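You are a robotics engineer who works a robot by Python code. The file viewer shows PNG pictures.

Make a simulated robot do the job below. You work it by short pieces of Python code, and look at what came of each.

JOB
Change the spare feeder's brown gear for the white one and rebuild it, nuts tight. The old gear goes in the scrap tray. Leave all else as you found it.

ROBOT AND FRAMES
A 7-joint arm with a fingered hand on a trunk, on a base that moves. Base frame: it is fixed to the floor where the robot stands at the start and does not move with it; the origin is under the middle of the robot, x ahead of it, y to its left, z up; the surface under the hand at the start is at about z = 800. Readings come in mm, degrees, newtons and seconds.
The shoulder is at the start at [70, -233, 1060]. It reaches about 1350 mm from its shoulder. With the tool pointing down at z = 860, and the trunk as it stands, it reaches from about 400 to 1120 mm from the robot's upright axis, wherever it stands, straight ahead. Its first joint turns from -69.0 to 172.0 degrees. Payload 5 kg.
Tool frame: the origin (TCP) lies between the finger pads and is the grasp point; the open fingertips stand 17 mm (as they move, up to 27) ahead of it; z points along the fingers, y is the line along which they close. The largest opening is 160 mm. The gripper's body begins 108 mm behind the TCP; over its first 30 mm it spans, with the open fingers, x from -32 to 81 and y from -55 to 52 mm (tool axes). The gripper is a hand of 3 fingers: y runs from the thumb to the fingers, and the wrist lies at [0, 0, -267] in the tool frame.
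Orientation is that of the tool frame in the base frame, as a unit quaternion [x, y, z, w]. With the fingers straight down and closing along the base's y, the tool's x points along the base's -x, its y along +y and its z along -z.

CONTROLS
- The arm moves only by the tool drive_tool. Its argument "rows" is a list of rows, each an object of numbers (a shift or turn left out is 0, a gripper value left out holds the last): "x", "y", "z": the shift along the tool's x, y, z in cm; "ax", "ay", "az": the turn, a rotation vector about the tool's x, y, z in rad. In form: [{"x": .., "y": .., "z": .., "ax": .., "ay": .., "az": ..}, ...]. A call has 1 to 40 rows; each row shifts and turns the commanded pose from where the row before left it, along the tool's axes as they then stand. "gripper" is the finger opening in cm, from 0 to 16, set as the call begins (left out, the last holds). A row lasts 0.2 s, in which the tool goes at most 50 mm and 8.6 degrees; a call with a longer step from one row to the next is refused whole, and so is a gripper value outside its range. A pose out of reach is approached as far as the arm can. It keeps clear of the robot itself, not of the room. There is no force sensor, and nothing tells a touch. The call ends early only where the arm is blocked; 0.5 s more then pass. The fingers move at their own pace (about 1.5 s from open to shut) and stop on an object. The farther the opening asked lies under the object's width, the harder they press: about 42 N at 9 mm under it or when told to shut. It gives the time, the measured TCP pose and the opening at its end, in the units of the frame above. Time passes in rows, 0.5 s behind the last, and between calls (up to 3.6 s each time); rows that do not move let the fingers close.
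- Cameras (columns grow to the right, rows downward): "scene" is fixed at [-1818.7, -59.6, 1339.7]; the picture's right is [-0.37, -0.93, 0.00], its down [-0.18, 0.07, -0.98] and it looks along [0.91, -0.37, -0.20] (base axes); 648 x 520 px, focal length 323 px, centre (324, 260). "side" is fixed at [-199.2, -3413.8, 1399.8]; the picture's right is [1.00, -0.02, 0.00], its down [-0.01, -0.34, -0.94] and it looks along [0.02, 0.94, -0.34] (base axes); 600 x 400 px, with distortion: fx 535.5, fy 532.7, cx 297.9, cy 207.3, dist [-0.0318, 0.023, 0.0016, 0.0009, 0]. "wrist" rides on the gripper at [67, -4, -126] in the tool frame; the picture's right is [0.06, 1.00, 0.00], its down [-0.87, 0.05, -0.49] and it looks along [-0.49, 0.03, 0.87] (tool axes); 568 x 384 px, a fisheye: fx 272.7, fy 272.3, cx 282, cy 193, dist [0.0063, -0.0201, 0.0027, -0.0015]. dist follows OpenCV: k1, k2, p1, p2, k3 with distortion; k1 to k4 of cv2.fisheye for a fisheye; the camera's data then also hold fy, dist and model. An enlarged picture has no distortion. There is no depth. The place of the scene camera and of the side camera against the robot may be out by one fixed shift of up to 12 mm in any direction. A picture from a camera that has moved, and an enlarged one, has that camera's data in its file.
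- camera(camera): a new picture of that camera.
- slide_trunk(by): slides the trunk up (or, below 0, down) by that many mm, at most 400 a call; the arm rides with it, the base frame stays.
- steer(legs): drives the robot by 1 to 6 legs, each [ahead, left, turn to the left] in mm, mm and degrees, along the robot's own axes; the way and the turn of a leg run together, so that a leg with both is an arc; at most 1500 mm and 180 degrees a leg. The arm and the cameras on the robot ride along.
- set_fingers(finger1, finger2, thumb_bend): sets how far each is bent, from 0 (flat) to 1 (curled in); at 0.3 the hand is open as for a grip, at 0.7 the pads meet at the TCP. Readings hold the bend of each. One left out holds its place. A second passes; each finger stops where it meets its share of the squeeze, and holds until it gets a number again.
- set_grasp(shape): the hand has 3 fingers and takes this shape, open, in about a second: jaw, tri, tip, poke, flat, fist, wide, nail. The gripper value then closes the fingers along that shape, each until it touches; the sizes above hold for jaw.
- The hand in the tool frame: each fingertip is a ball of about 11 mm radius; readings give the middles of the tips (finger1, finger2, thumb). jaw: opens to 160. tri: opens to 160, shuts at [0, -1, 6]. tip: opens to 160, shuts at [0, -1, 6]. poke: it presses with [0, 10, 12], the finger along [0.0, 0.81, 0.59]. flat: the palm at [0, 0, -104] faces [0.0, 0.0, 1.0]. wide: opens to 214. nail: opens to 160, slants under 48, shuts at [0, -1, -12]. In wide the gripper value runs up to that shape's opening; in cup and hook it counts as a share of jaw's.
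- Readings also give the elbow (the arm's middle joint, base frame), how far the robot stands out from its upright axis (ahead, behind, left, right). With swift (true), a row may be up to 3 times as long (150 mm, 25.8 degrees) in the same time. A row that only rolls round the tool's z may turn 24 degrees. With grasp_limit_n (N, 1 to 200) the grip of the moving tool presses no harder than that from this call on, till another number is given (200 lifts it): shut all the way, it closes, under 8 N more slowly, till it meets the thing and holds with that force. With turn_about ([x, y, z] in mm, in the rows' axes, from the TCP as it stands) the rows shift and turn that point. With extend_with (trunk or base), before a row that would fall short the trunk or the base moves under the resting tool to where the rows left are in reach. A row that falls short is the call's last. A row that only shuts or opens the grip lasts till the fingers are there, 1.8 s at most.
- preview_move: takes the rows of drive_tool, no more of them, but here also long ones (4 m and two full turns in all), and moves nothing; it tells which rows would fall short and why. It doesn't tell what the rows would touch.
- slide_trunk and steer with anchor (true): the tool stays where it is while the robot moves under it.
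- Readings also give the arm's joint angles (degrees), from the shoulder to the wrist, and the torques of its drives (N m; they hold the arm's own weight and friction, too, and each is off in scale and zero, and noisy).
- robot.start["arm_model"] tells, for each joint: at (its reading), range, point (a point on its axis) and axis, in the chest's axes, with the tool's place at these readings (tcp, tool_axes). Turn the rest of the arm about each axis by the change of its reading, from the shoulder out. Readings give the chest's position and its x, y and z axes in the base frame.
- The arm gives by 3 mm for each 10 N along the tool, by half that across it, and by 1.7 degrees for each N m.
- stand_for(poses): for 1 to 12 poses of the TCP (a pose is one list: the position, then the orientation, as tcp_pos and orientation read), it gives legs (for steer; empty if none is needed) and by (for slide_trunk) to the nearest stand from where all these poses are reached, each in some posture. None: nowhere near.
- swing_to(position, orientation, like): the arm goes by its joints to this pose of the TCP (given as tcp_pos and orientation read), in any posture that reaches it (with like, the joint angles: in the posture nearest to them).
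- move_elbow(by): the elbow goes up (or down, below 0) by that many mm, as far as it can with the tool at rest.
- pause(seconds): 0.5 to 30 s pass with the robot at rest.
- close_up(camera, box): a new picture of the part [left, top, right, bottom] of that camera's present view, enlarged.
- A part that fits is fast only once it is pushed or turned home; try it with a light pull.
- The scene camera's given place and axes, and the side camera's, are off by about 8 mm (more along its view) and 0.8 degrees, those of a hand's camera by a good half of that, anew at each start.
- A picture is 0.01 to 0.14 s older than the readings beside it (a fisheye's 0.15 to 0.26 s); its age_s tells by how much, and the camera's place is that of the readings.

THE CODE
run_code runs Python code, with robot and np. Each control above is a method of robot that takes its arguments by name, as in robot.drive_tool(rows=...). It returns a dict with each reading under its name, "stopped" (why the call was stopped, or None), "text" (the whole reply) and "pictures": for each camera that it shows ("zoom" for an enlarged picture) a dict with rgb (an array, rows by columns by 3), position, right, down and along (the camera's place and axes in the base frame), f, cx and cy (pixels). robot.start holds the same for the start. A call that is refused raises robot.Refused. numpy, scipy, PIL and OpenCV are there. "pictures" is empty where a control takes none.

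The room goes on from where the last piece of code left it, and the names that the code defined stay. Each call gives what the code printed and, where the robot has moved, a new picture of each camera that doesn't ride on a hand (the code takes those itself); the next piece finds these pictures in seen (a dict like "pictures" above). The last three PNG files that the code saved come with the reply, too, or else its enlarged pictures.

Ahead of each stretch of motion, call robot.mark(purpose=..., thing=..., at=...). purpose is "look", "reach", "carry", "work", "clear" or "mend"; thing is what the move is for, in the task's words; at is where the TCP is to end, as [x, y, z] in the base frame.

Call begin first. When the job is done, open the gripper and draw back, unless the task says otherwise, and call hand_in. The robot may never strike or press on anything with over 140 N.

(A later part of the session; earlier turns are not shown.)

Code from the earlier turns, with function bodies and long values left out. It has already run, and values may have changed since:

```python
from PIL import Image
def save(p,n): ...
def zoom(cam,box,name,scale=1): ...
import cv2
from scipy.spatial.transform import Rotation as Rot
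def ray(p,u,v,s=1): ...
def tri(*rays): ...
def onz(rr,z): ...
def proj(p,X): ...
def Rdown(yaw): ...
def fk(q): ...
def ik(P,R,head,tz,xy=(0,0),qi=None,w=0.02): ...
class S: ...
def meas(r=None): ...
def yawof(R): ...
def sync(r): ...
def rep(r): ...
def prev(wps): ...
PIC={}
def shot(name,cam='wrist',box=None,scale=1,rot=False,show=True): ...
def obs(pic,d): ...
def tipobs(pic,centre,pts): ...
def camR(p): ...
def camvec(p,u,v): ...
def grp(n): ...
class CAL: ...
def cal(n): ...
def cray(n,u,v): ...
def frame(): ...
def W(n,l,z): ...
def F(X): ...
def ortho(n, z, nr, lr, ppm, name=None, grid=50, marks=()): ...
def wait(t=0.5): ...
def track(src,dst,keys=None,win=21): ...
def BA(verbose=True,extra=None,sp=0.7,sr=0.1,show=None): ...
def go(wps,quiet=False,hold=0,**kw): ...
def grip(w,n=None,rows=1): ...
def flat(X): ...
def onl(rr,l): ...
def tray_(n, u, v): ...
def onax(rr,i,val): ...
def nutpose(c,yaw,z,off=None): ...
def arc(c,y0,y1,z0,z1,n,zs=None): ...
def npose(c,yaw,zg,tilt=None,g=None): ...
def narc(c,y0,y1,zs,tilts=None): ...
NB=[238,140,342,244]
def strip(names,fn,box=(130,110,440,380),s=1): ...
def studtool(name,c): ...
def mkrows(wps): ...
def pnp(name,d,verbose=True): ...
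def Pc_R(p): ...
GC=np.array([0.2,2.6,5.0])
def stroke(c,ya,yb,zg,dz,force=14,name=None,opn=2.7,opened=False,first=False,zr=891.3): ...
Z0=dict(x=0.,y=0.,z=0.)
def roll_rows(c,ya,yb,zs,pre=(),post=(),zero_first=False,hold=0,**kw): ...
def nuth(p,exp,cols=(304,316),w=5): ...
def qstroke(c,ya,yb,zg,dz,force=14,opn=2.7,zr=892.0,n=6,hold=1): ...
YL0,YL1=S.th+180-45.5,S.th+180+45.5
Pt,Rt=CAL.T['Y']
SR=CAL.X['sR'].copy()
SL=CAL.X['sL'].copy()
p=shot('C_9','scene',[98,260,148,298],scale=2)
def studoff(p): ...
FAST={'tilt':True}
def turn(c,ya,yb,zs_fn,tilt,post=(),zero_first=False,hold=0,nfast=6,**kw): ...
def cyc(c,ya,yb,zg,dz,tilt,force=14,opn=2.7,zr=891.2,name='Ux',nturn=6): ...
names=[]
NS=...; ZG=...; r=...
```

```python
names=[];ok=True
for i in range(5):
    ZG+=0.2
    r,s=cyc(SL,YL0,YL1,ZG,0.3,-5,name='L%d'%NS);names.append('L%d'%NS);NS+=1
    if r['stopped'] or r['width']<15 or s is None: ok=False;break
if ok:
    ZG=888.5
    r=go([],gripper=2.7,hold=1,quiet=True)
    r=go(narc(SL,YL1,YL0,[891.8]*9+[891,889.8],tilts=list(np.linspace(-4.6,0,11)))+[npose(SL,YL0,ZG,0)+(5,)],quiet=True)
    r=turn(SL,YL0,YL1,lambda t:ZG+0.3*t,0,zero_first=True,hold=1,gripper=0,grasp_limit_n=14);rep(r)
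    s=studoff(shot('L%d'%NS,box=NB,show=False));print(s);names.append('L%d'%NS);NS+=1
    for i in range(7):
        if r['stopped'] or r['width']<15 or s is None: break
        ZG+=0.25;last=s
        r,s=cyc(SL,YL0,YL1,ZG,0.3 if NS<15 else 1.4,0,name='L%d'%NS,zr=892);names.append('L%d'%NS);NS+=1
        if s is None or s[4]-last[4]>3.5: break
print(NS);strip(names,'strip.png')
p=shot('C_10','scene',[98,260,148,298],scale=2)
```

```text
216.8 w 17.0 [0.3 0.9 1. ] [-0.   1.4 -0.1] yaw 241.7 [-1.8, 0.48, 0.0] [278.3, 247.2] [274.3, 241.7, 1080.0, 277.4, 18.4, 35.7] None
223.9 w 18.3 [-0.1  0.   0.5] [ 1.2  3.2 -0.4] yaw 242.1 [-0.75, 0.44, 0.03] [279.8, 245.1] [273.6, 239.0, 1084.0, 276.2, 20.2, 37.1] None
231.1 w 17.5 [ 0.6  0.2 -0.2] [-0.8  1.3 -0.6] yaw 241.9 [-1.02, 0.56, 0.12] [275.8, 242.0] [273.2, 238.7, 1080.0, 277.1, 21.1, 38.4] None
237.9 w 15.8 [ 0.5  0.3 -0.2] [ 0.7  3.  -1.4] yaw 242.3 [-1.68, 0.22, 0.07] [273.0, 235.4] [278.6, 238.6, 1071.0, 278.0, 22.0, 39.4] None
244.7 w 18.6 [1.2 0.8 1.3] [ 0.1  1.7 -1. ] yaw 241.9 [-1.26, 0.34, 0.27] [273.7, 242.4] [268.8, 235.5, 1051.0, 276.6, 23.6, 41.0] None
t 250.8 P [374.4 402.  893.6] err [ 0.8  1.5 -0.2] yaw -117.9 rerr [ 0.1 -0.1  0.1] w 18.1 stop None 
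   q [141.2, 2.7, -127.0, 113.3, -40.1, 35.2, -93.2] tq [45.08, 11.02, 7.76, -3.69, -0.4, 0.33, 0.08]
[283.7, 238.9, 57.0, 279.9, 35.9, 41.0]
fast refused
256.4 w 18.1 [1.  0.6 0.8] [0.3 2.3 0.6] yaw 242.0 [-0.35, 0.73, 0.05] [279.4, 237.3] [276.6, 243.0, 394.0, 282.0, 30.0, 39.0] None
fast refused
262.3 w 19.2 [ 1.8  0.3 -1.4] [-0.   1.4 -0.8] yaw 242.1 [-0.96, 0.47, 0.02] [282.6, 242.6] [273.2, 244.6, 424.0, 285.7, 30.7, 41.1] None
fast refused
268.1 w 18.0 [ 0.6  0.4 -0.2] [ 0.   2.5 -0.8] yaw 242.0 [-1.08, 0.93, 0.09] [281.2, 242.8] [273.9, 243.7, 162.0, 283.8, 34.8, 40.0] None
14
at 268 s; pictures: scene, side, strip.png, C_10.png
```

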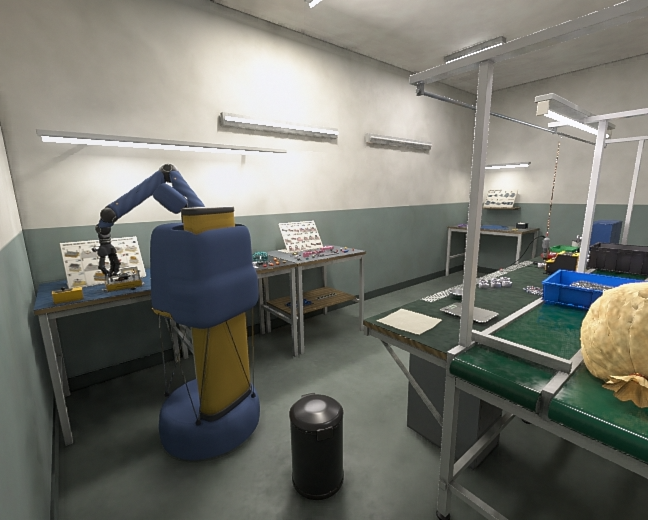

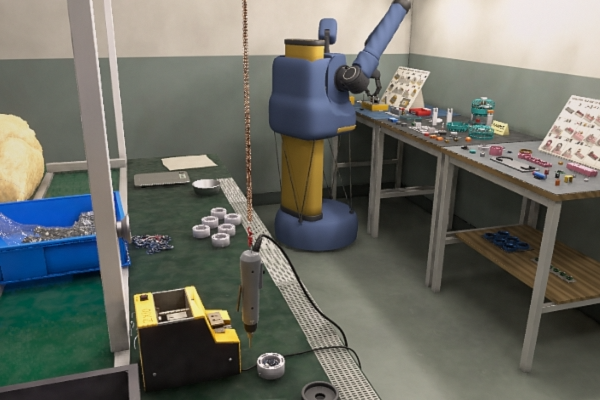

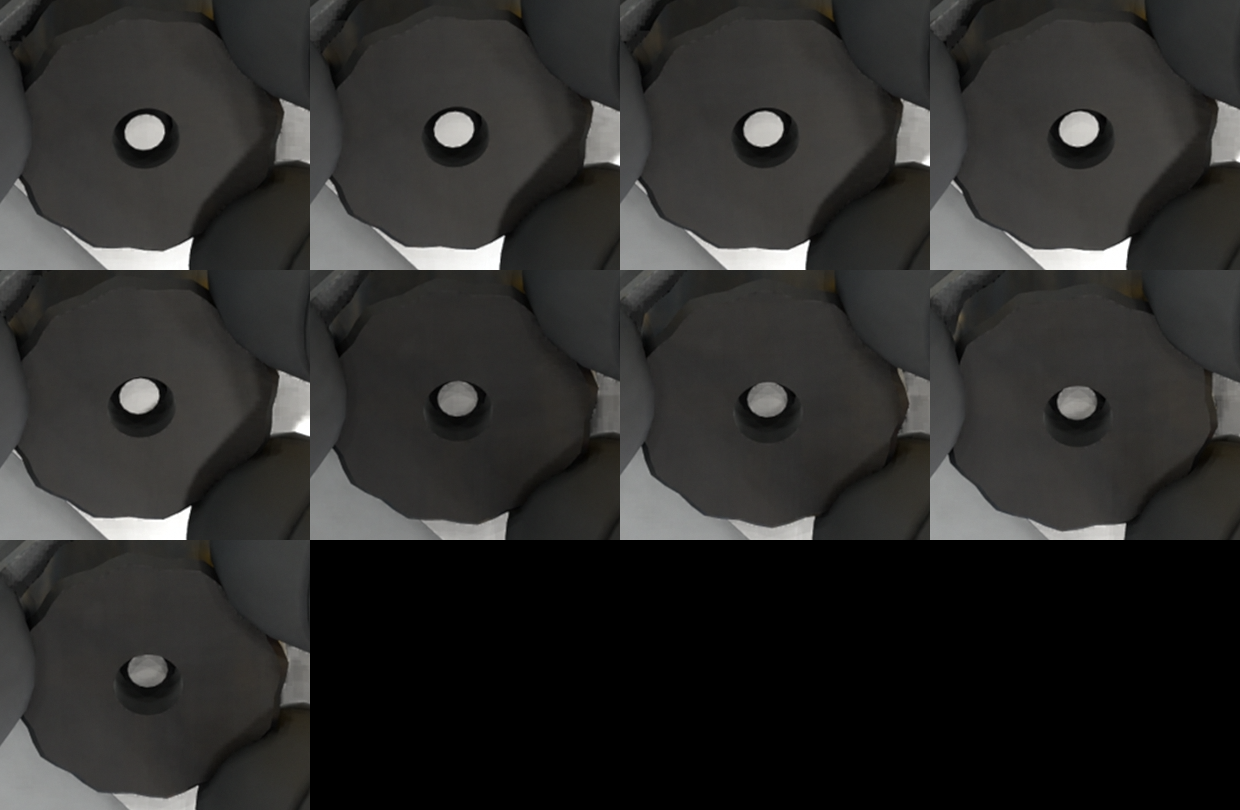

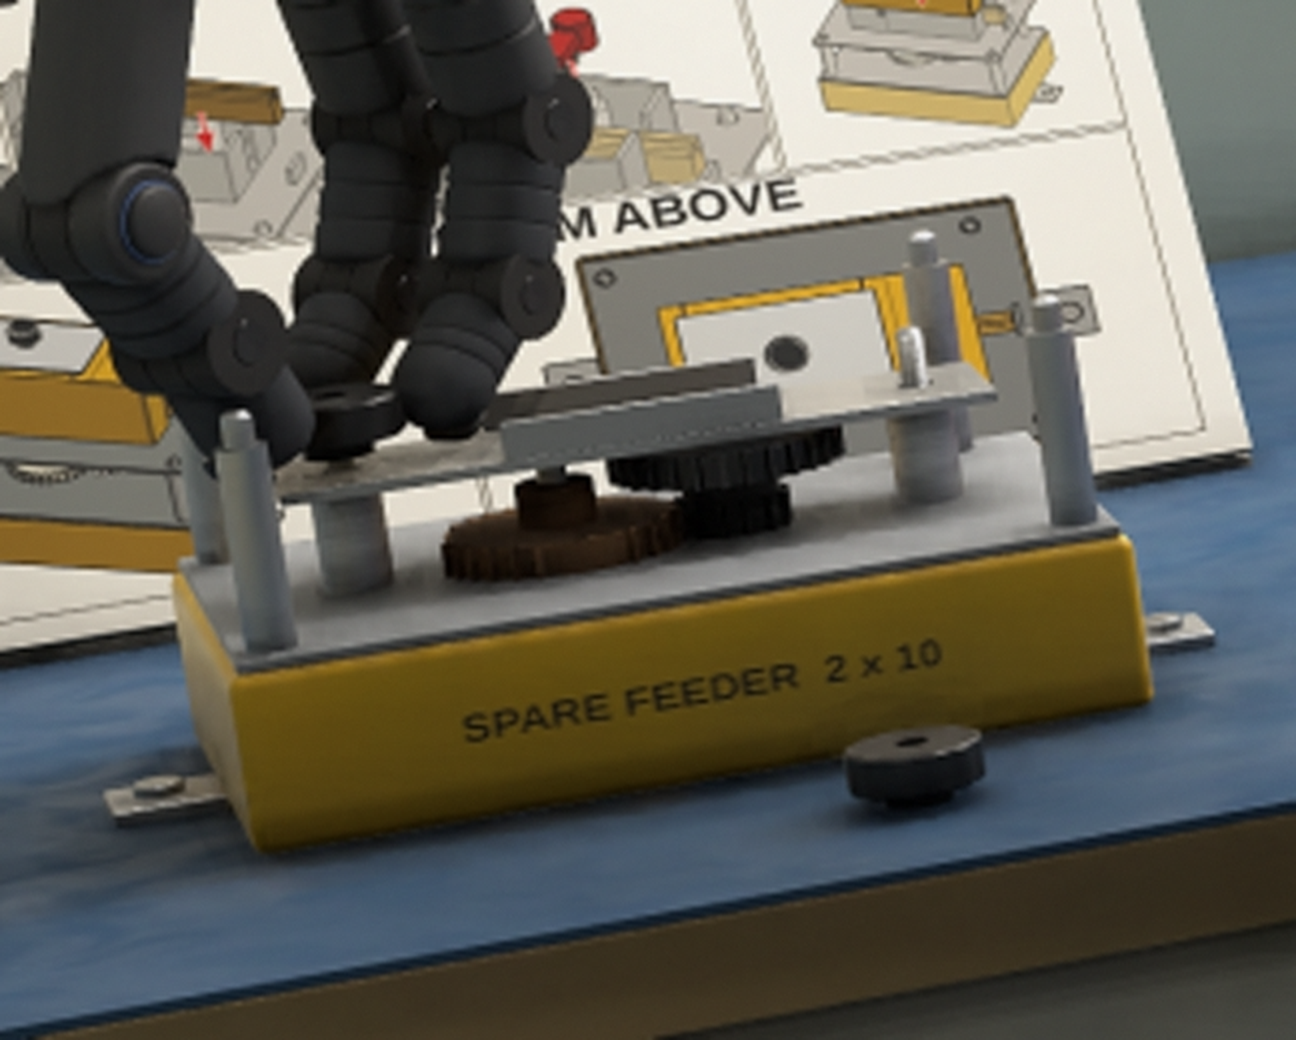

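```python
def studoff(p):
    g=cv2.cvtColor(np.asarray(p['rgb']).astype('uint8'),cv2.COLOR_RGB2GRAY).astype(float)
    sub=g[200:285,240:325];th=max(80,0.5*(np.percentile(sub,97)+np.median(sub)));m=sub>th
    if m.sum()<20: return None
    yy,xx=np.nonzero(m);cy,cx=yy.mean()+200,xx.mean()+240
    col=g[:,int(cx)-4:int(cx)+5].mean(1);yb=yy.max()+200
    d=np.diff(col[yb+4:yb+55]);k=np.argmax(d);w=d[max(k-2,0):k+3];lo=yb+4+(np.arange(max(k-2,0),max(k-2,0)+len(w))*w).sum()/w.sum()
    return [float(round(v,1)) for v in (cx,cy,m.sum(),lo,lo-yb,lo-cy)]
print([studoff(PIC['L%d'%i])[4] for i in range(1,14)])
def cyc(c,ya,yb,zg,dz,tilt,force=14,opn=2.7,zr=891.2,name='Ux',nturn=6):
    zr=max(zr,zg);z0=(S.P+S.R.apply(GC))[2]
    def zf(t):
        if t<0.25 and tilt==0: return min(zr,z0+1.4)
        return zr if t<0.85 else max(zr-1.3,zg) if tilt==0 else zg+(zr-zg)*(0.6 if t<0.95 else 0.35)
    r=turn(c,yb,ya,zf,tilt,post=[npose(c,ya,zg,tilt)+(5,)],zero_first=True,nfast=6,gripper=opn)
    e0=meas()[0]-S.P
    if r['stopped']: print('STOP',r['stopped']);return r,None
    s0=studoff(shot(name+'a',box=NB,show=False))
    r=turn(c,ya,yb,lambda t:zg+dz*t,tilt,zero_first=True,hold=1,nfast=nturn,gripper=0,grasp_limit_n=force)
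    s1=studoff(shot(name,box=NB,show=False))
    print(r['clock'],'w',r['width'],e0.round(1),(meas()[0]-S.P).round(1),'yaw %.1f'%(yawof(meas()[1])%360),r['joint torques'][4:],s0 and s0[:2],s1,r['stopped'])
    return r,s1
s=studoff(PIC['L13']);names=['L13']
for i in range(3):
    ZG+=0.25;last=s
    r,s=cyc(SL,YL0,YL1,ZG,0.3 if NS<15 else 1.5,0,name='L%d'%NS,zr=892);names.append('L%d'%NS);NS+=1
    if r['stopped'] or r['width']<15 or s is None or s[4]-last[4]>3.2: break
print(NS);strip(names,'strip.png')
p=shot('C_11','scene',[98,260,148,298],scale=2)
```

```text
[13.6, 15.5, 15.7, 17.7, 18.4, 20.2, 21.1, 22.0, 23.6, 25.1, 26.0, 27.8, 28.0]
272.7 w 16.0 [-0.7  1.1  0.7] [ 0.9  2.2 -0.1] yaw 241.8 [-0.65, 0.7, 0.3] [279.0, 242.3] [276.8, 235.3, 942.0, 280.3, 29.3, 45.0] None
277.7 w 16.3 [ 1.   2.1 -0.1] [ 0.5  0.6 -1.6] yaw 241.6 [-0.66, 1.08, -0.04] [276.4, 240.0] [278.4, 235.8, 879.0, 281.4, 31.4, 45.6] None
283.1 w 16.0 [ 1.5 -0.1  0.4] [ 0.8  1.3 -0.6] yaw 241.8 [-1.7, 0.75, 0.17] [279.6, 233.7] None None
17
at 283 s; pictures: scene, side, strip.png, C_11.png
```

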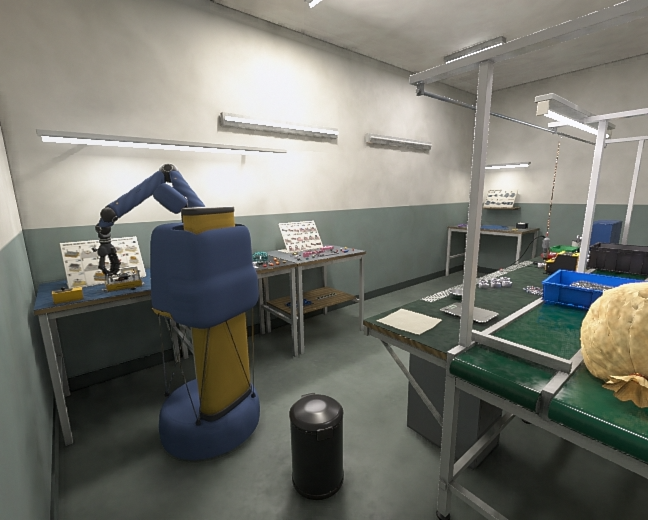

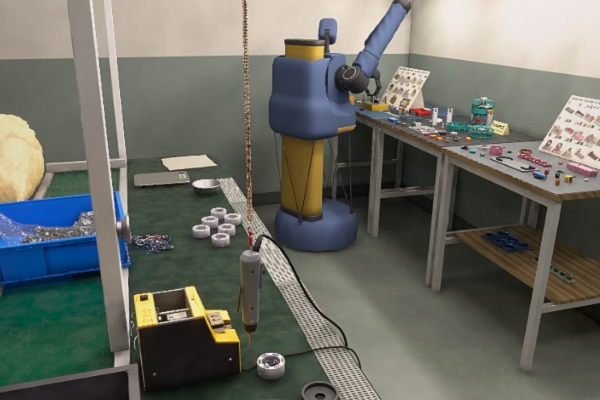

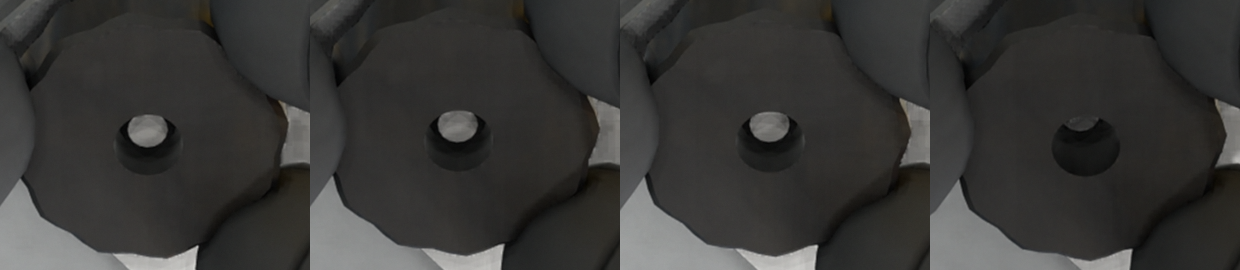

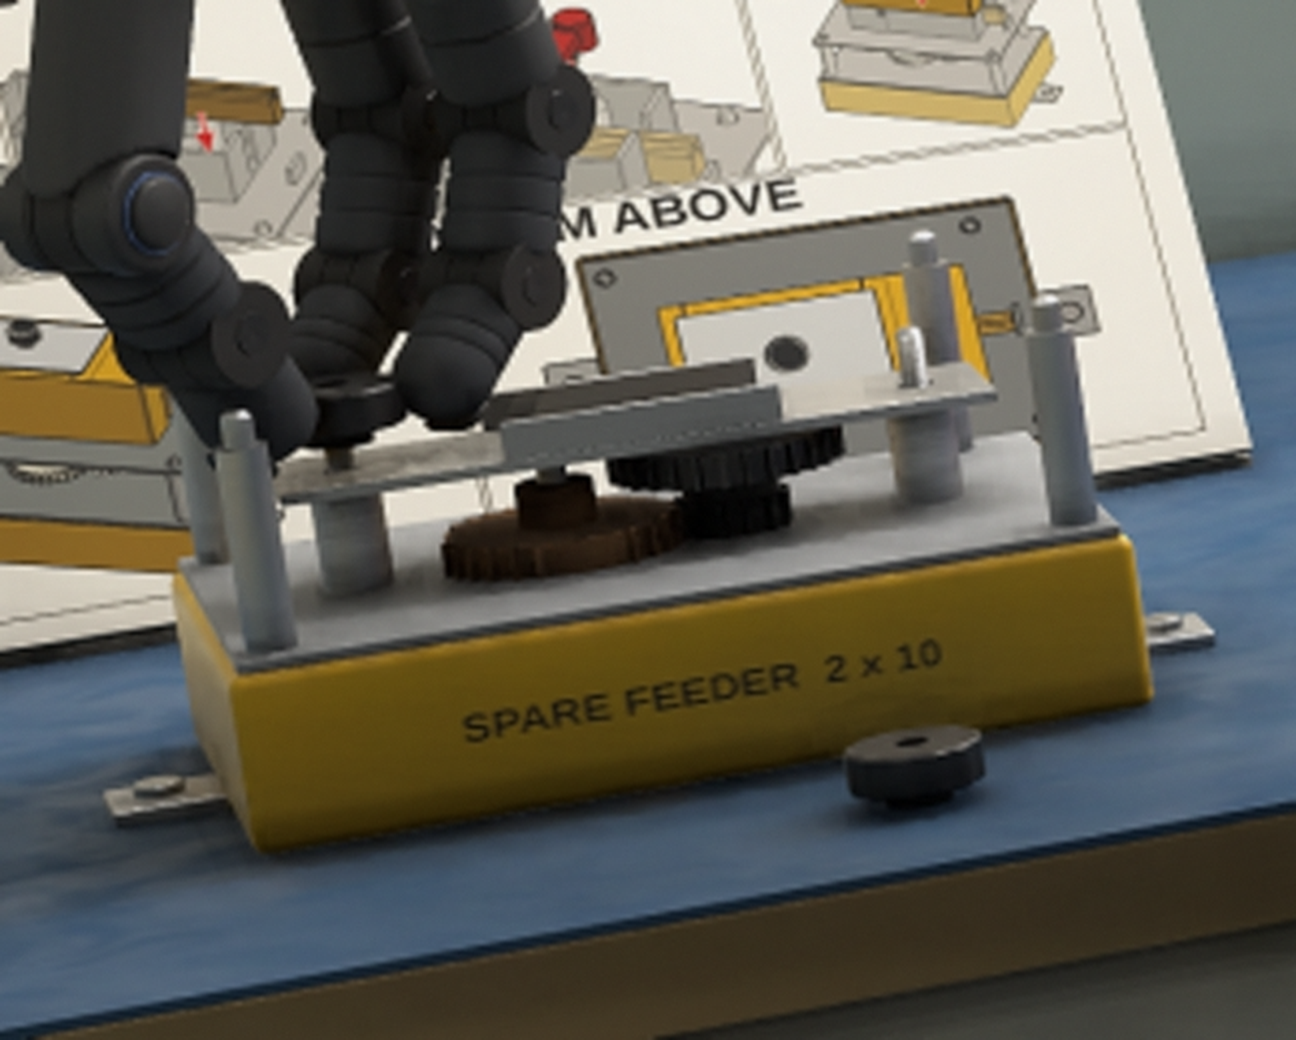

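```python
NL=W(-112,70,0);YN=S.th+180
robot.mark(purpose='carry',thing="left thumb nut",at=list(npose(NL,YN,812.8,-2)[0]))
path=[npose(SL,YL1,903,0)+(4,),npose(SL,YL1-2,926,0)+(12,),npose(W(-88,66,0),YN+8,922,-1)+(22,),npose(NL,YN,890,-2)+(22,),npose(NL,YN,824,-2)+(22,),npose(NL,YN,812.8,-2)+(3,)]
r=go(path)
robot.mark(purpose='clear',thing="left thumb nut",at=list(npose(NL,YN,850,-2)[0]))
r=go([],gripper=2.8,hold=2)
p=shot('X3',box=NB,scale=2)
p=shot('C_12','scene',[94,266,144,302],scale=2)
```

```text
t 287.2 P [263.8 384.8 819. ] err [-0.   1.8  1.3] yaw -163.6 rerr [ 0.3  0.1 -0. ] w 16.1 stop None 
   q [133.0, -2.2, -117.4, 118.7, -46.0, 26.5, -36.7] tq [42.35, 11.71, 8.27, -3.36, -1.18, -0.23, 0.18]
t 288.7 P [264.7 384.5 818.9] err [0.9 1.5 1.2] yaw -163.8 rerr [ 0.1 -0.  -0.2] w 29.4 stop None 
   q [133.1, -2.3, -117.5, 118.6, -46.1, 26.5, -36.7] tq [42.33, 11.33, 9.59, -3.57, 1.0, -0.38, 0.18]
at 289 s; pictures: scene, side, X3.png, C_12.png
```

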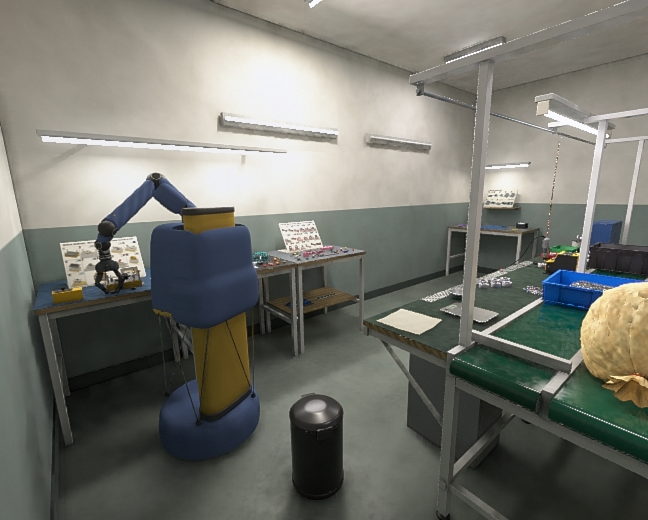

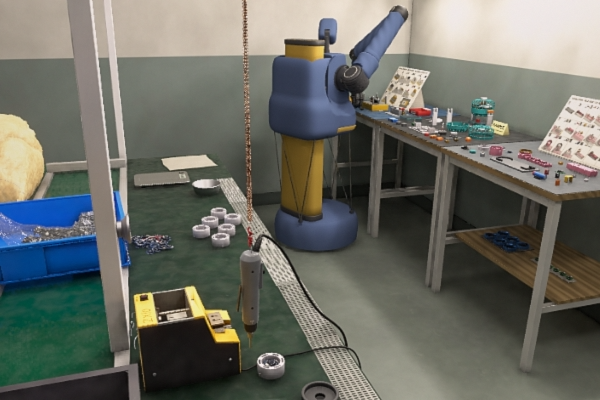

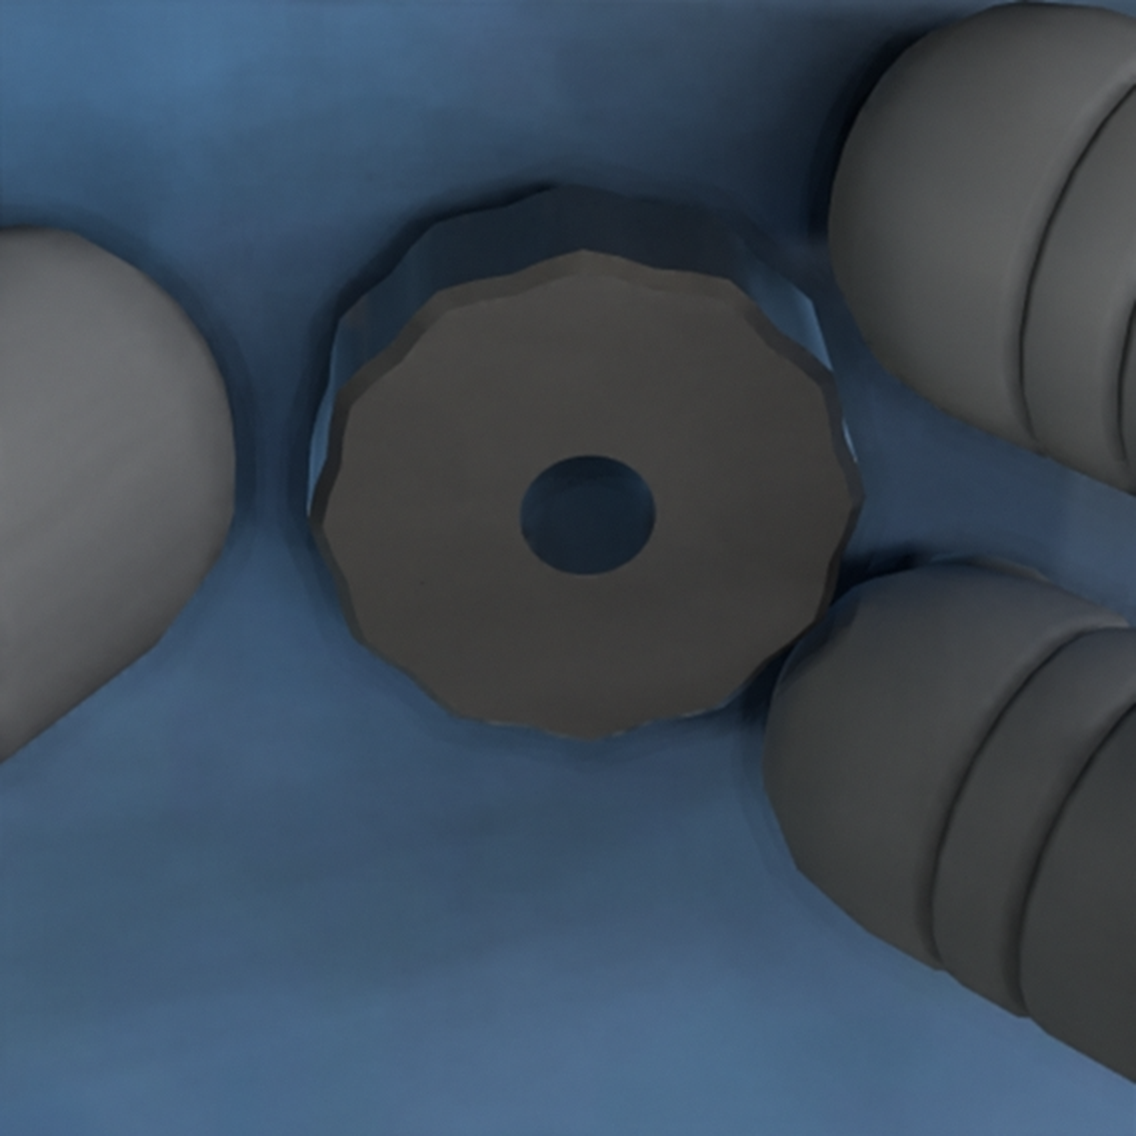

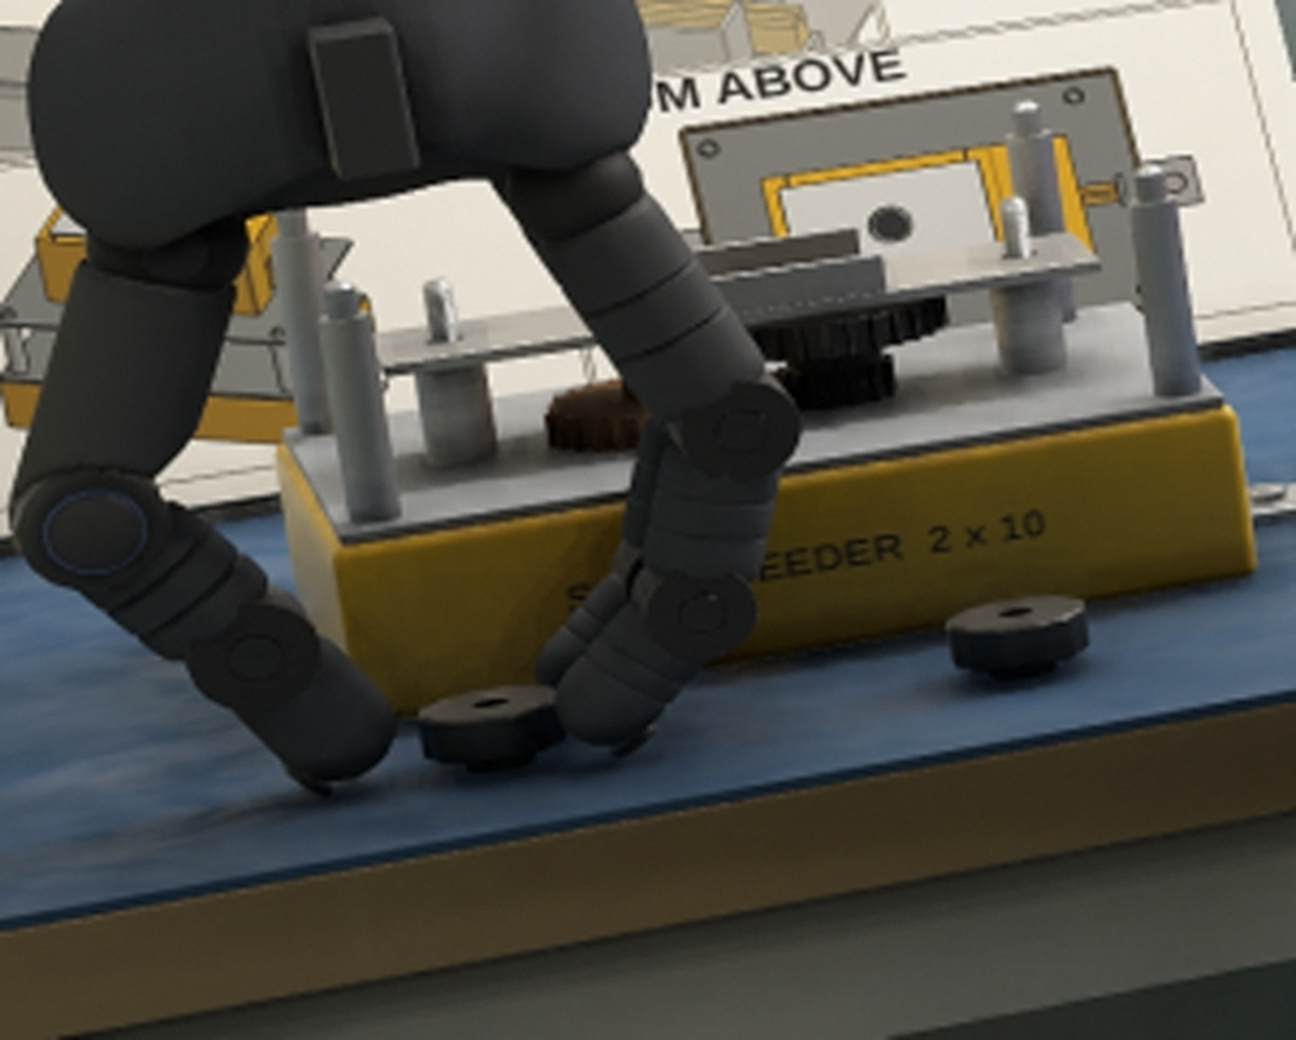

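```python
X=onax(tray_('X3',588,515),2,2.3);NLt=S.P+S.R.apply(X);print(X,NLt,F(NLt))
YG=S.th+90
GB=np.array([0,-0.5,5.2]);BC=W(0,-0.6,0)
def bpose(c,z,yaw=None): return npose(c,YG if yaw is None else yaw,z,-2,GB)
path=[npose(NL,YN,825,-2)+(6,),npose(NL,YN,860,-2)+(20,),npose(NL,YN-8,918,-2)+(29,)]
r=go(path,quiet=True)
robot.mark(purpose='reach',thing="bridge plate",at=list(bpose(BC,884.2)[0]))
r=go([bpose(W(-90,58,0),928,YN-25)+(20,8.5),bpose(W(-6,3,0),922,YG+6)+(25,8.5),bpose(BC,905)+(9,)],gripper=5.0,hold=2)
p=shot('AA_f',box=[160,20,410,320],scale=2.2)
```

```text
[-0.38  3.98  2.3 ] [264.63 378.98 815.54] [-112.56   68.76  815.54]
t 293.5 P [393.9 344.8 909.8] err [ 2.   0.6 -0.4] yaw 105.9 rerr [ 0.   0.1 -0.5] w 50.2 stop None 
   q [132.3, 14.9, -113.7, 117.6, -59.2, 32.3, 36.4] tq [49.72, 4.52, 12.06, -4.98, 0.4, 0.26, -0.06]
at 294 s; pictures: scene, side, AA_f.png
```

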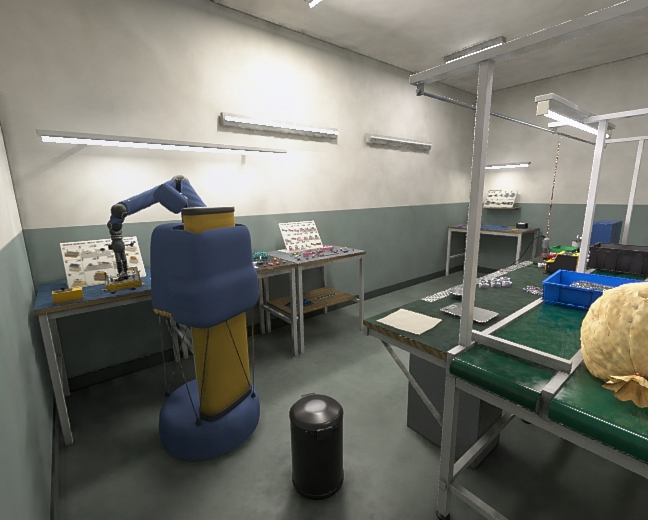

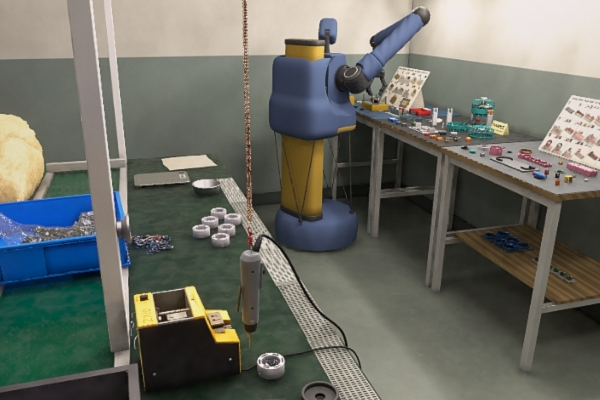

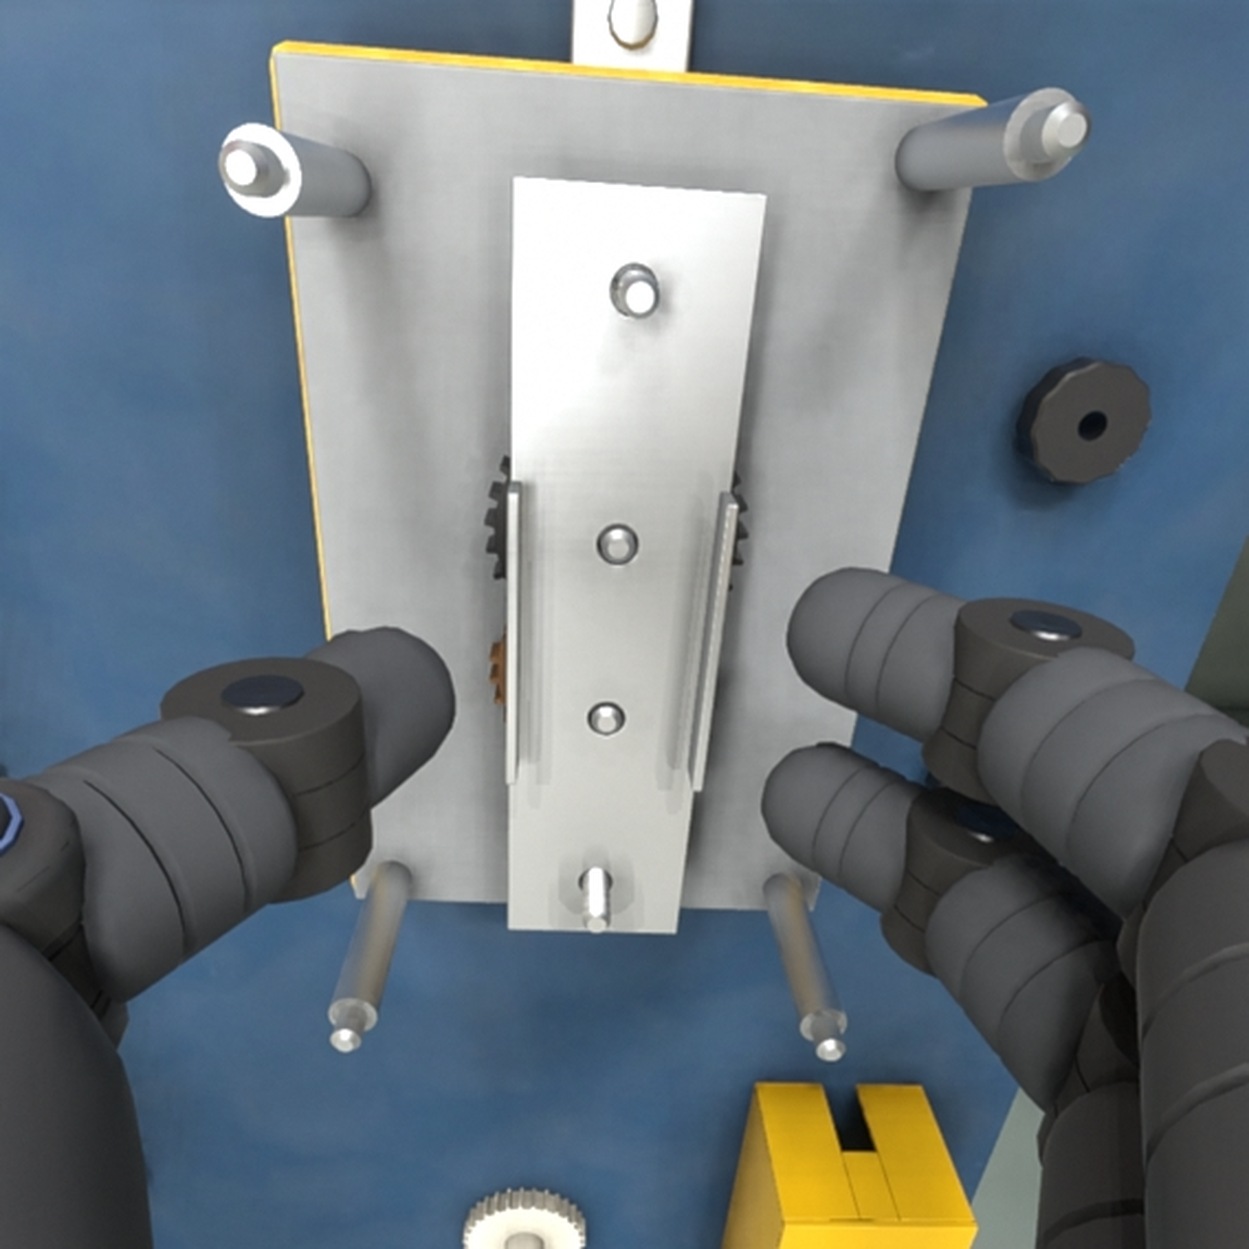

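```python
def resync(name,d,rot=True):
    P,R=pnp(name,d);S.P=P.copy()
    if rot:  # keep only the yaw part; tilt errors are mostly play in the wrist
        dz=(R*S.R.inv()).as_rotvec()[2];S.R=Rot.from_rotvec([0,0,dz])*S.R
    return P,R
d=dict(pBR=(240,169),pFR=(1071,130),pBL=(344,1042),pFL=(831,1051),sR=(639,298),sL=(596,926),aR=(617,546),aL=(605,721),plBR=(276,54))
obs('AA_f',d);obs('AA_f',dict(brBR=(513,177),brFR=(767,195),brFL=(677,934),brBL=(509,929),nutR=(1092,426)))
BA(extra=flat,show=['sR','sL','aR','aL','brBR','brFR','brFL','brBL','nutR'])
P,R=resync('AA_f',d)
```

```text
hand-eye [-0.3  -0.93  4.64 -0.35 -0.22 -0.4  -0.03] sd [0.31 0.29 0.67 0.07 0.09 0.11 0.2 ] tipres 1.5
A [ 1.24 -1.51 -0.09  0.07 -0.08 -0.17] rms 1.04 -cmd [ 1.05 -0.24  0.52] -read [ 1.05 -0.24  0.52]
AA [-1.29 -0.49 -0.25  0.01  0.03 -0.01] rms 0.7 -cmd [0.41 0.46 0.08] -read [-1.56 -0.13  0.51]
B [-0.32 -1.09  0.16  0.12  0.04 -0.1 ] rms 0.84 -cmd [0.18 0.11 0.06] -read [0.48 0.01 0.06]
C [-8.27 -2.41 -4.91  0.97 -0.23 -0.59] rms 0.99
D [ 1.42  0.32  1.8  -0.02 -0.11 -1.15] rms 0.75 -cmd [0.76 1.05 1.79] -read [0.86 1.2  1.09]
E [ 1.05 -0.07  0.79 -0.06 -0.1  -0.08] rms 0.66 -cmd [0.33 0.78 1.03] -read [0.52 0.83 0.13]
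G [-0.82 -0.67 -0.31  0.01  0.09  0.04] rms 0.68 -cmd [ 0.35  0.78 -0.57] -read [-0.39 -0.83 -0.17]
K [ 0.85 -0.47  0.55 -0.04 -0.03 -0.07] rms 0.65 -cmd [ 0.96 -0.27  0.48] -read [-0.67 -0.47 -0.02]
P [ 0.42 -0.45 -0.2   0.03 -0.05 -0.06] rms 1.36 -cmd [ 1.21  0.53 -0.79] -read [-0.17  0.4  -0.89]
Q [ 1.56  0.42 -0.64  0.03  0.01  0.14] rms 0.82 -cmd [2.11 1.16 0.48] -read [ 0.98  1.35 -0.12]
S [ 0.83  2.49 -0.18  0.09 -0.37  0.3 ] rms 0.7
Y [ 0.04 -0.7  -0.24 -0.01  0.03  0.03] rms 1.15 -cmd [-0.01  0.12  0.07] -read [-0.89  0.74  0.1 ]
aL [387.55 361.17 875.82] F [  0.28  16.86 875.82] sd [0.31 0.35 0.84] 1.8
aR [397.26 327.72 875.94] F [  0.11 -17.97 875.94] sd [0.3  0.32 0.82] 1.2
brBL [390.1  417.87 875.08] F [ 18.79  70.52 875.08] sd [0.38 0.49 0.92] 1.2
brBR [430.57 281.39 873.79] F [ 18.94 -71.84 873.79] sd [0.33 0.34 0.86] 1.1
brFL [354.25 407.04 875.36] F [-18.66  70.29 875.36] sd [0.42 0.66 1.05] 1.3
brFR [394.57 270.81 874.41] F [-18.59 -71.78 874.41] sd [0.33 0.33 0.83] 1.6
nutR [296.01 282.05 816.74] F [-109.93  -33.08  816.74] sd [0.85 0.49 1.48] 0.1
sL [376.24 399.58 889.06] F [  0.32  56.91 889.06] sd [0.34 0.4  0.81] 0.7
sR [408.64 289.25 888.61] F [  0.13 -58.08 888.61] sd [0.31 0.32 0.81] 1.0
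pnp true-cmd [0.4  0.41 0.15] rot vs cmd [-0.03  0.03 -0.34] res [0.2 1.8 0.5 1.2 0.9 0.5 1.6 1.  1.2]
at 294 s; pictures: none, as the robot has not moved
```

```python
BC=W(0.1,-0.6,0);ZB=884.0
r=go([bpose(BC,891)+(8,),bpose(BC,ZB)+(3.5,)])
r=grip(0,9)
BB=[190,30,380,300]
p=shot('AB_f',box=BB,scale=2);Pbr=(S.P.copy(),S.R)
robot.mark(purpose='carry',thing="bridge plate",at=list(bpose(W(100,207,0),813)[0]))
r=go([bpose(BC,ZB+18)+(3,),bpose(BC,ZB+38)+(10,)],hold=1);print(r['fingertips'])
p=shot('AC_f',box=BB,scale=2)
p=shot('C_13','scene',[98,256,148,296],scale=2)
```

```text
t 294.6 P [392.2 344.7 889.2] err [0.2 0.4 0. ] yaw 106.7 rerr [-0.   0.1  0.2] w 50.2 stop None 
   q [130.7, 14.7, -114.2, 118.2, -58.7, 30.2, 36.3] tq [48.94, 5.29, 11.9, -2.96, 0.62, 0.14, 0.17]
t 296.0 P [392.2 344.7 889.6] err [0.2 0.4 0.4] yaw 106.7 rerr [-0.   0.1  0.2] w 34.1 stop None 
   q [130.7, 14.7, -114.2, 118.2, -58.7, 30.2, 36.4] tq [50.67, 5.49, 13.32, -2.51, 0.58, 0.37, 0.07]
   tips [[14.9, 27.7, 5.9], [-14.8, 27.7, 6.3], [0.0, -27.7, 5.0]] [0.61, 0.62, 0.62]
t 298.3 P [392.2 345.  927.3] err [0.2 0.8 0.1] yaw 106.7 rerr [-0.   0.1  0.2] w 0.0 stop None 
   q [133.6, 15.2, -113.3, 117.1, -59.6, 34.0, 35.4] tq [47.2, 5.62, 12.89, -3.55, 0.53, 0.04, 0.06]
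[[14.8, 9.7, 5.6], [-15.2, 9.6, 7.1], [-0.1, -9.5, 5.2]]
at 298 s; pictures: scene, side, AB_f.png, AC_f.png, C_13.png
```

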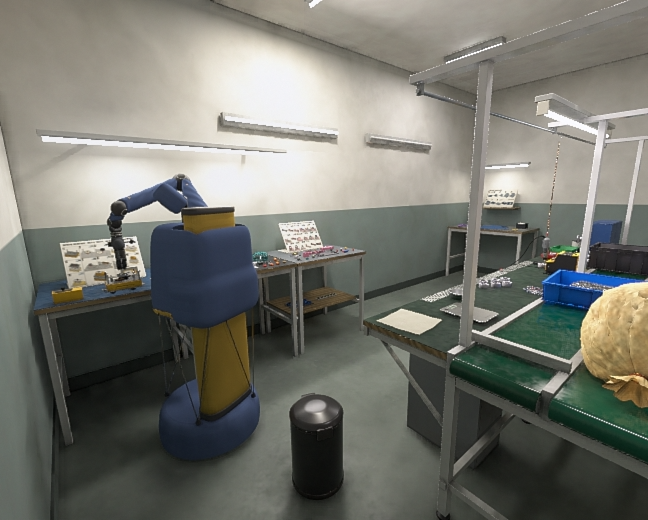

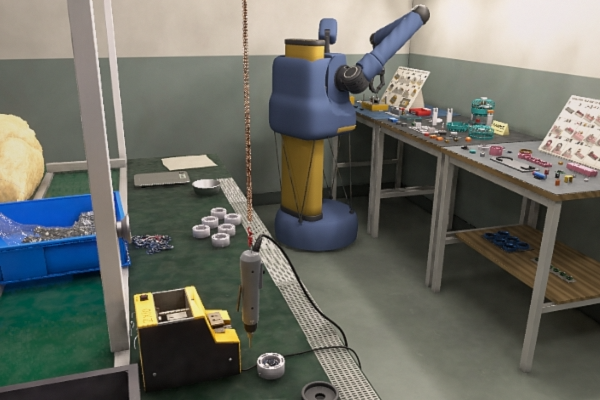

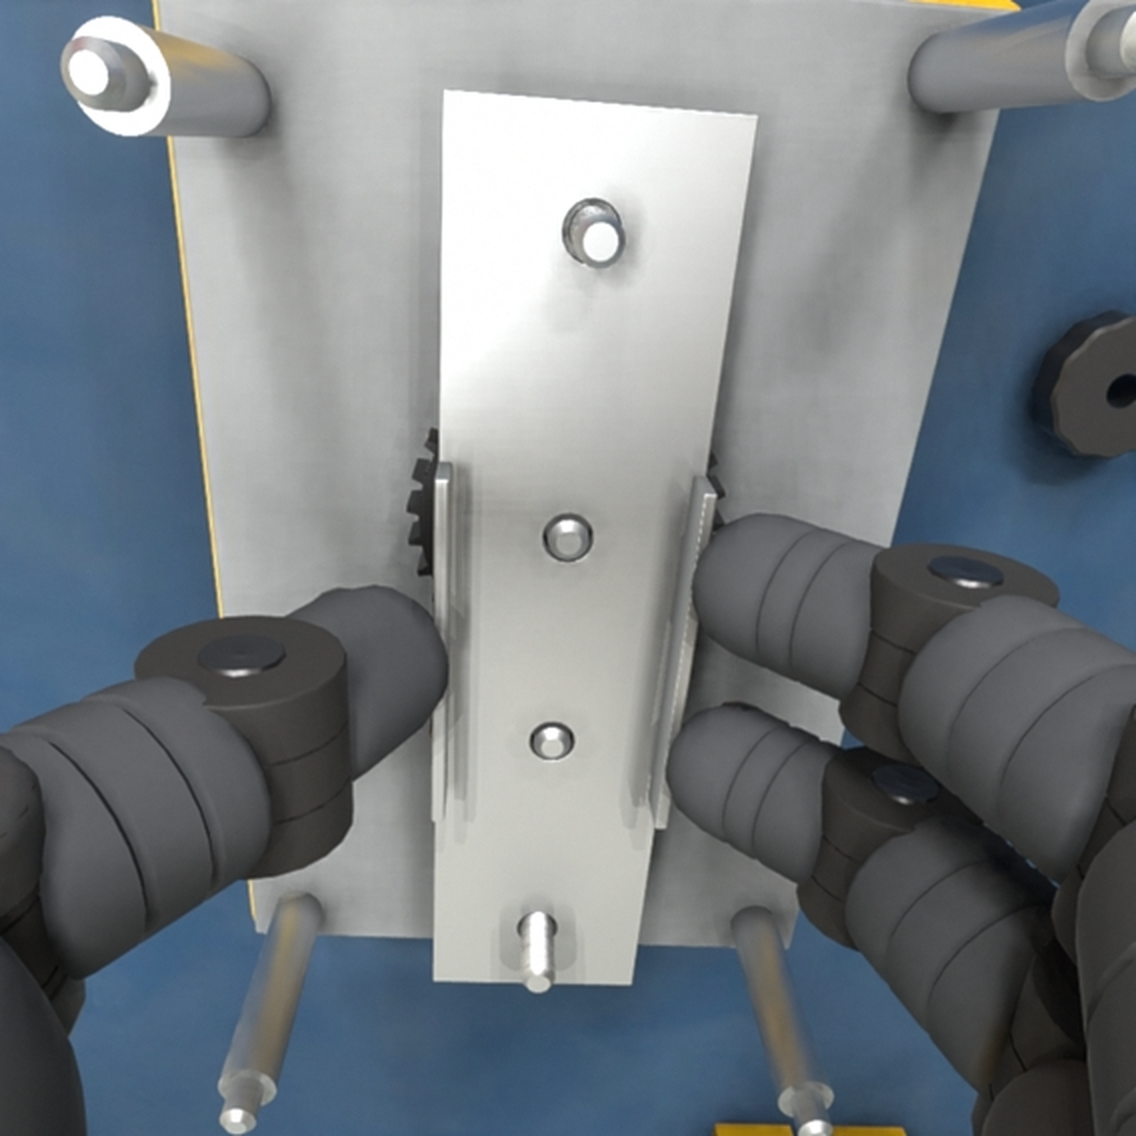

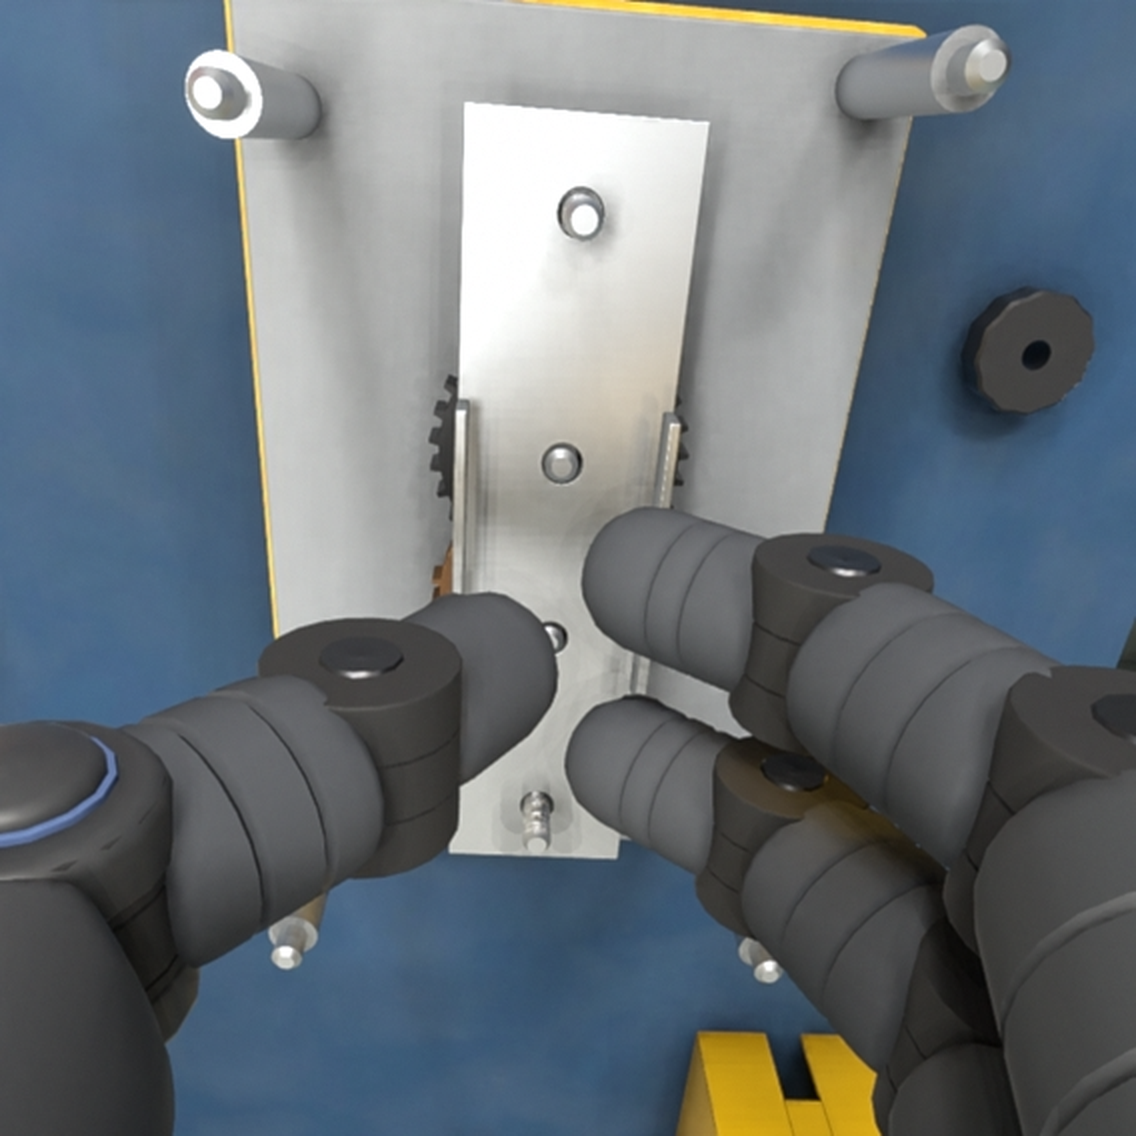

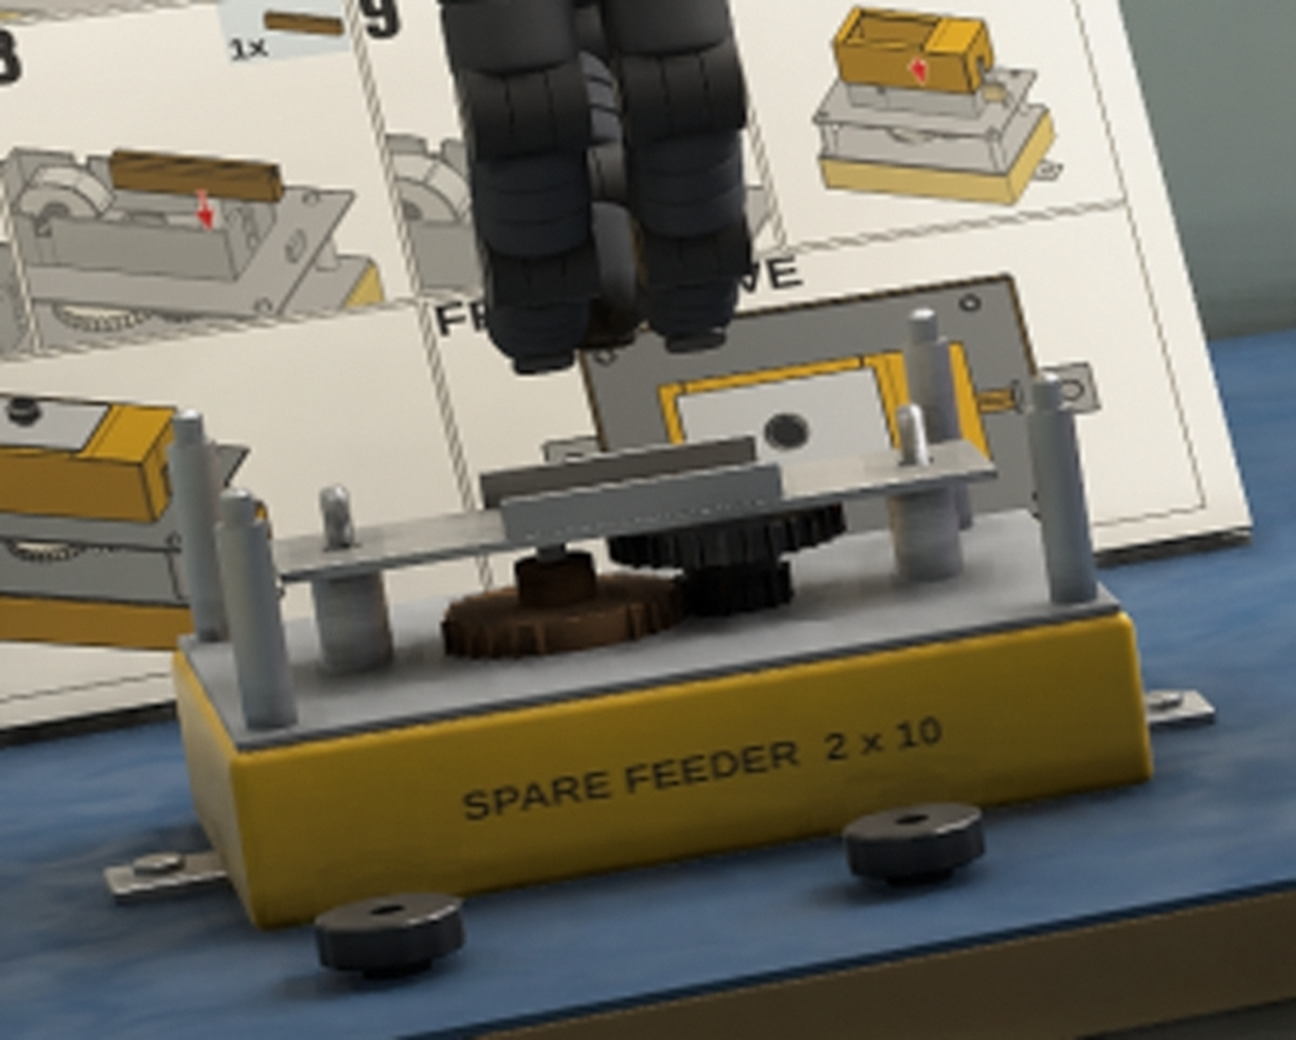

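```python
ims=[]
for z in (828,834):
    row=[]
    for n in ('B','P','Q'):
        ortho(n,z,(130,280),(-380,-190),2.2,'t.png',grid=20);row.append(np.array(Image.open('t.png')))
    ims.append(np.hstack(row))
Image.fromarray(np.vstack(ims)).save('t.png')
```

```text
at 298 s; pictures: t.png
```

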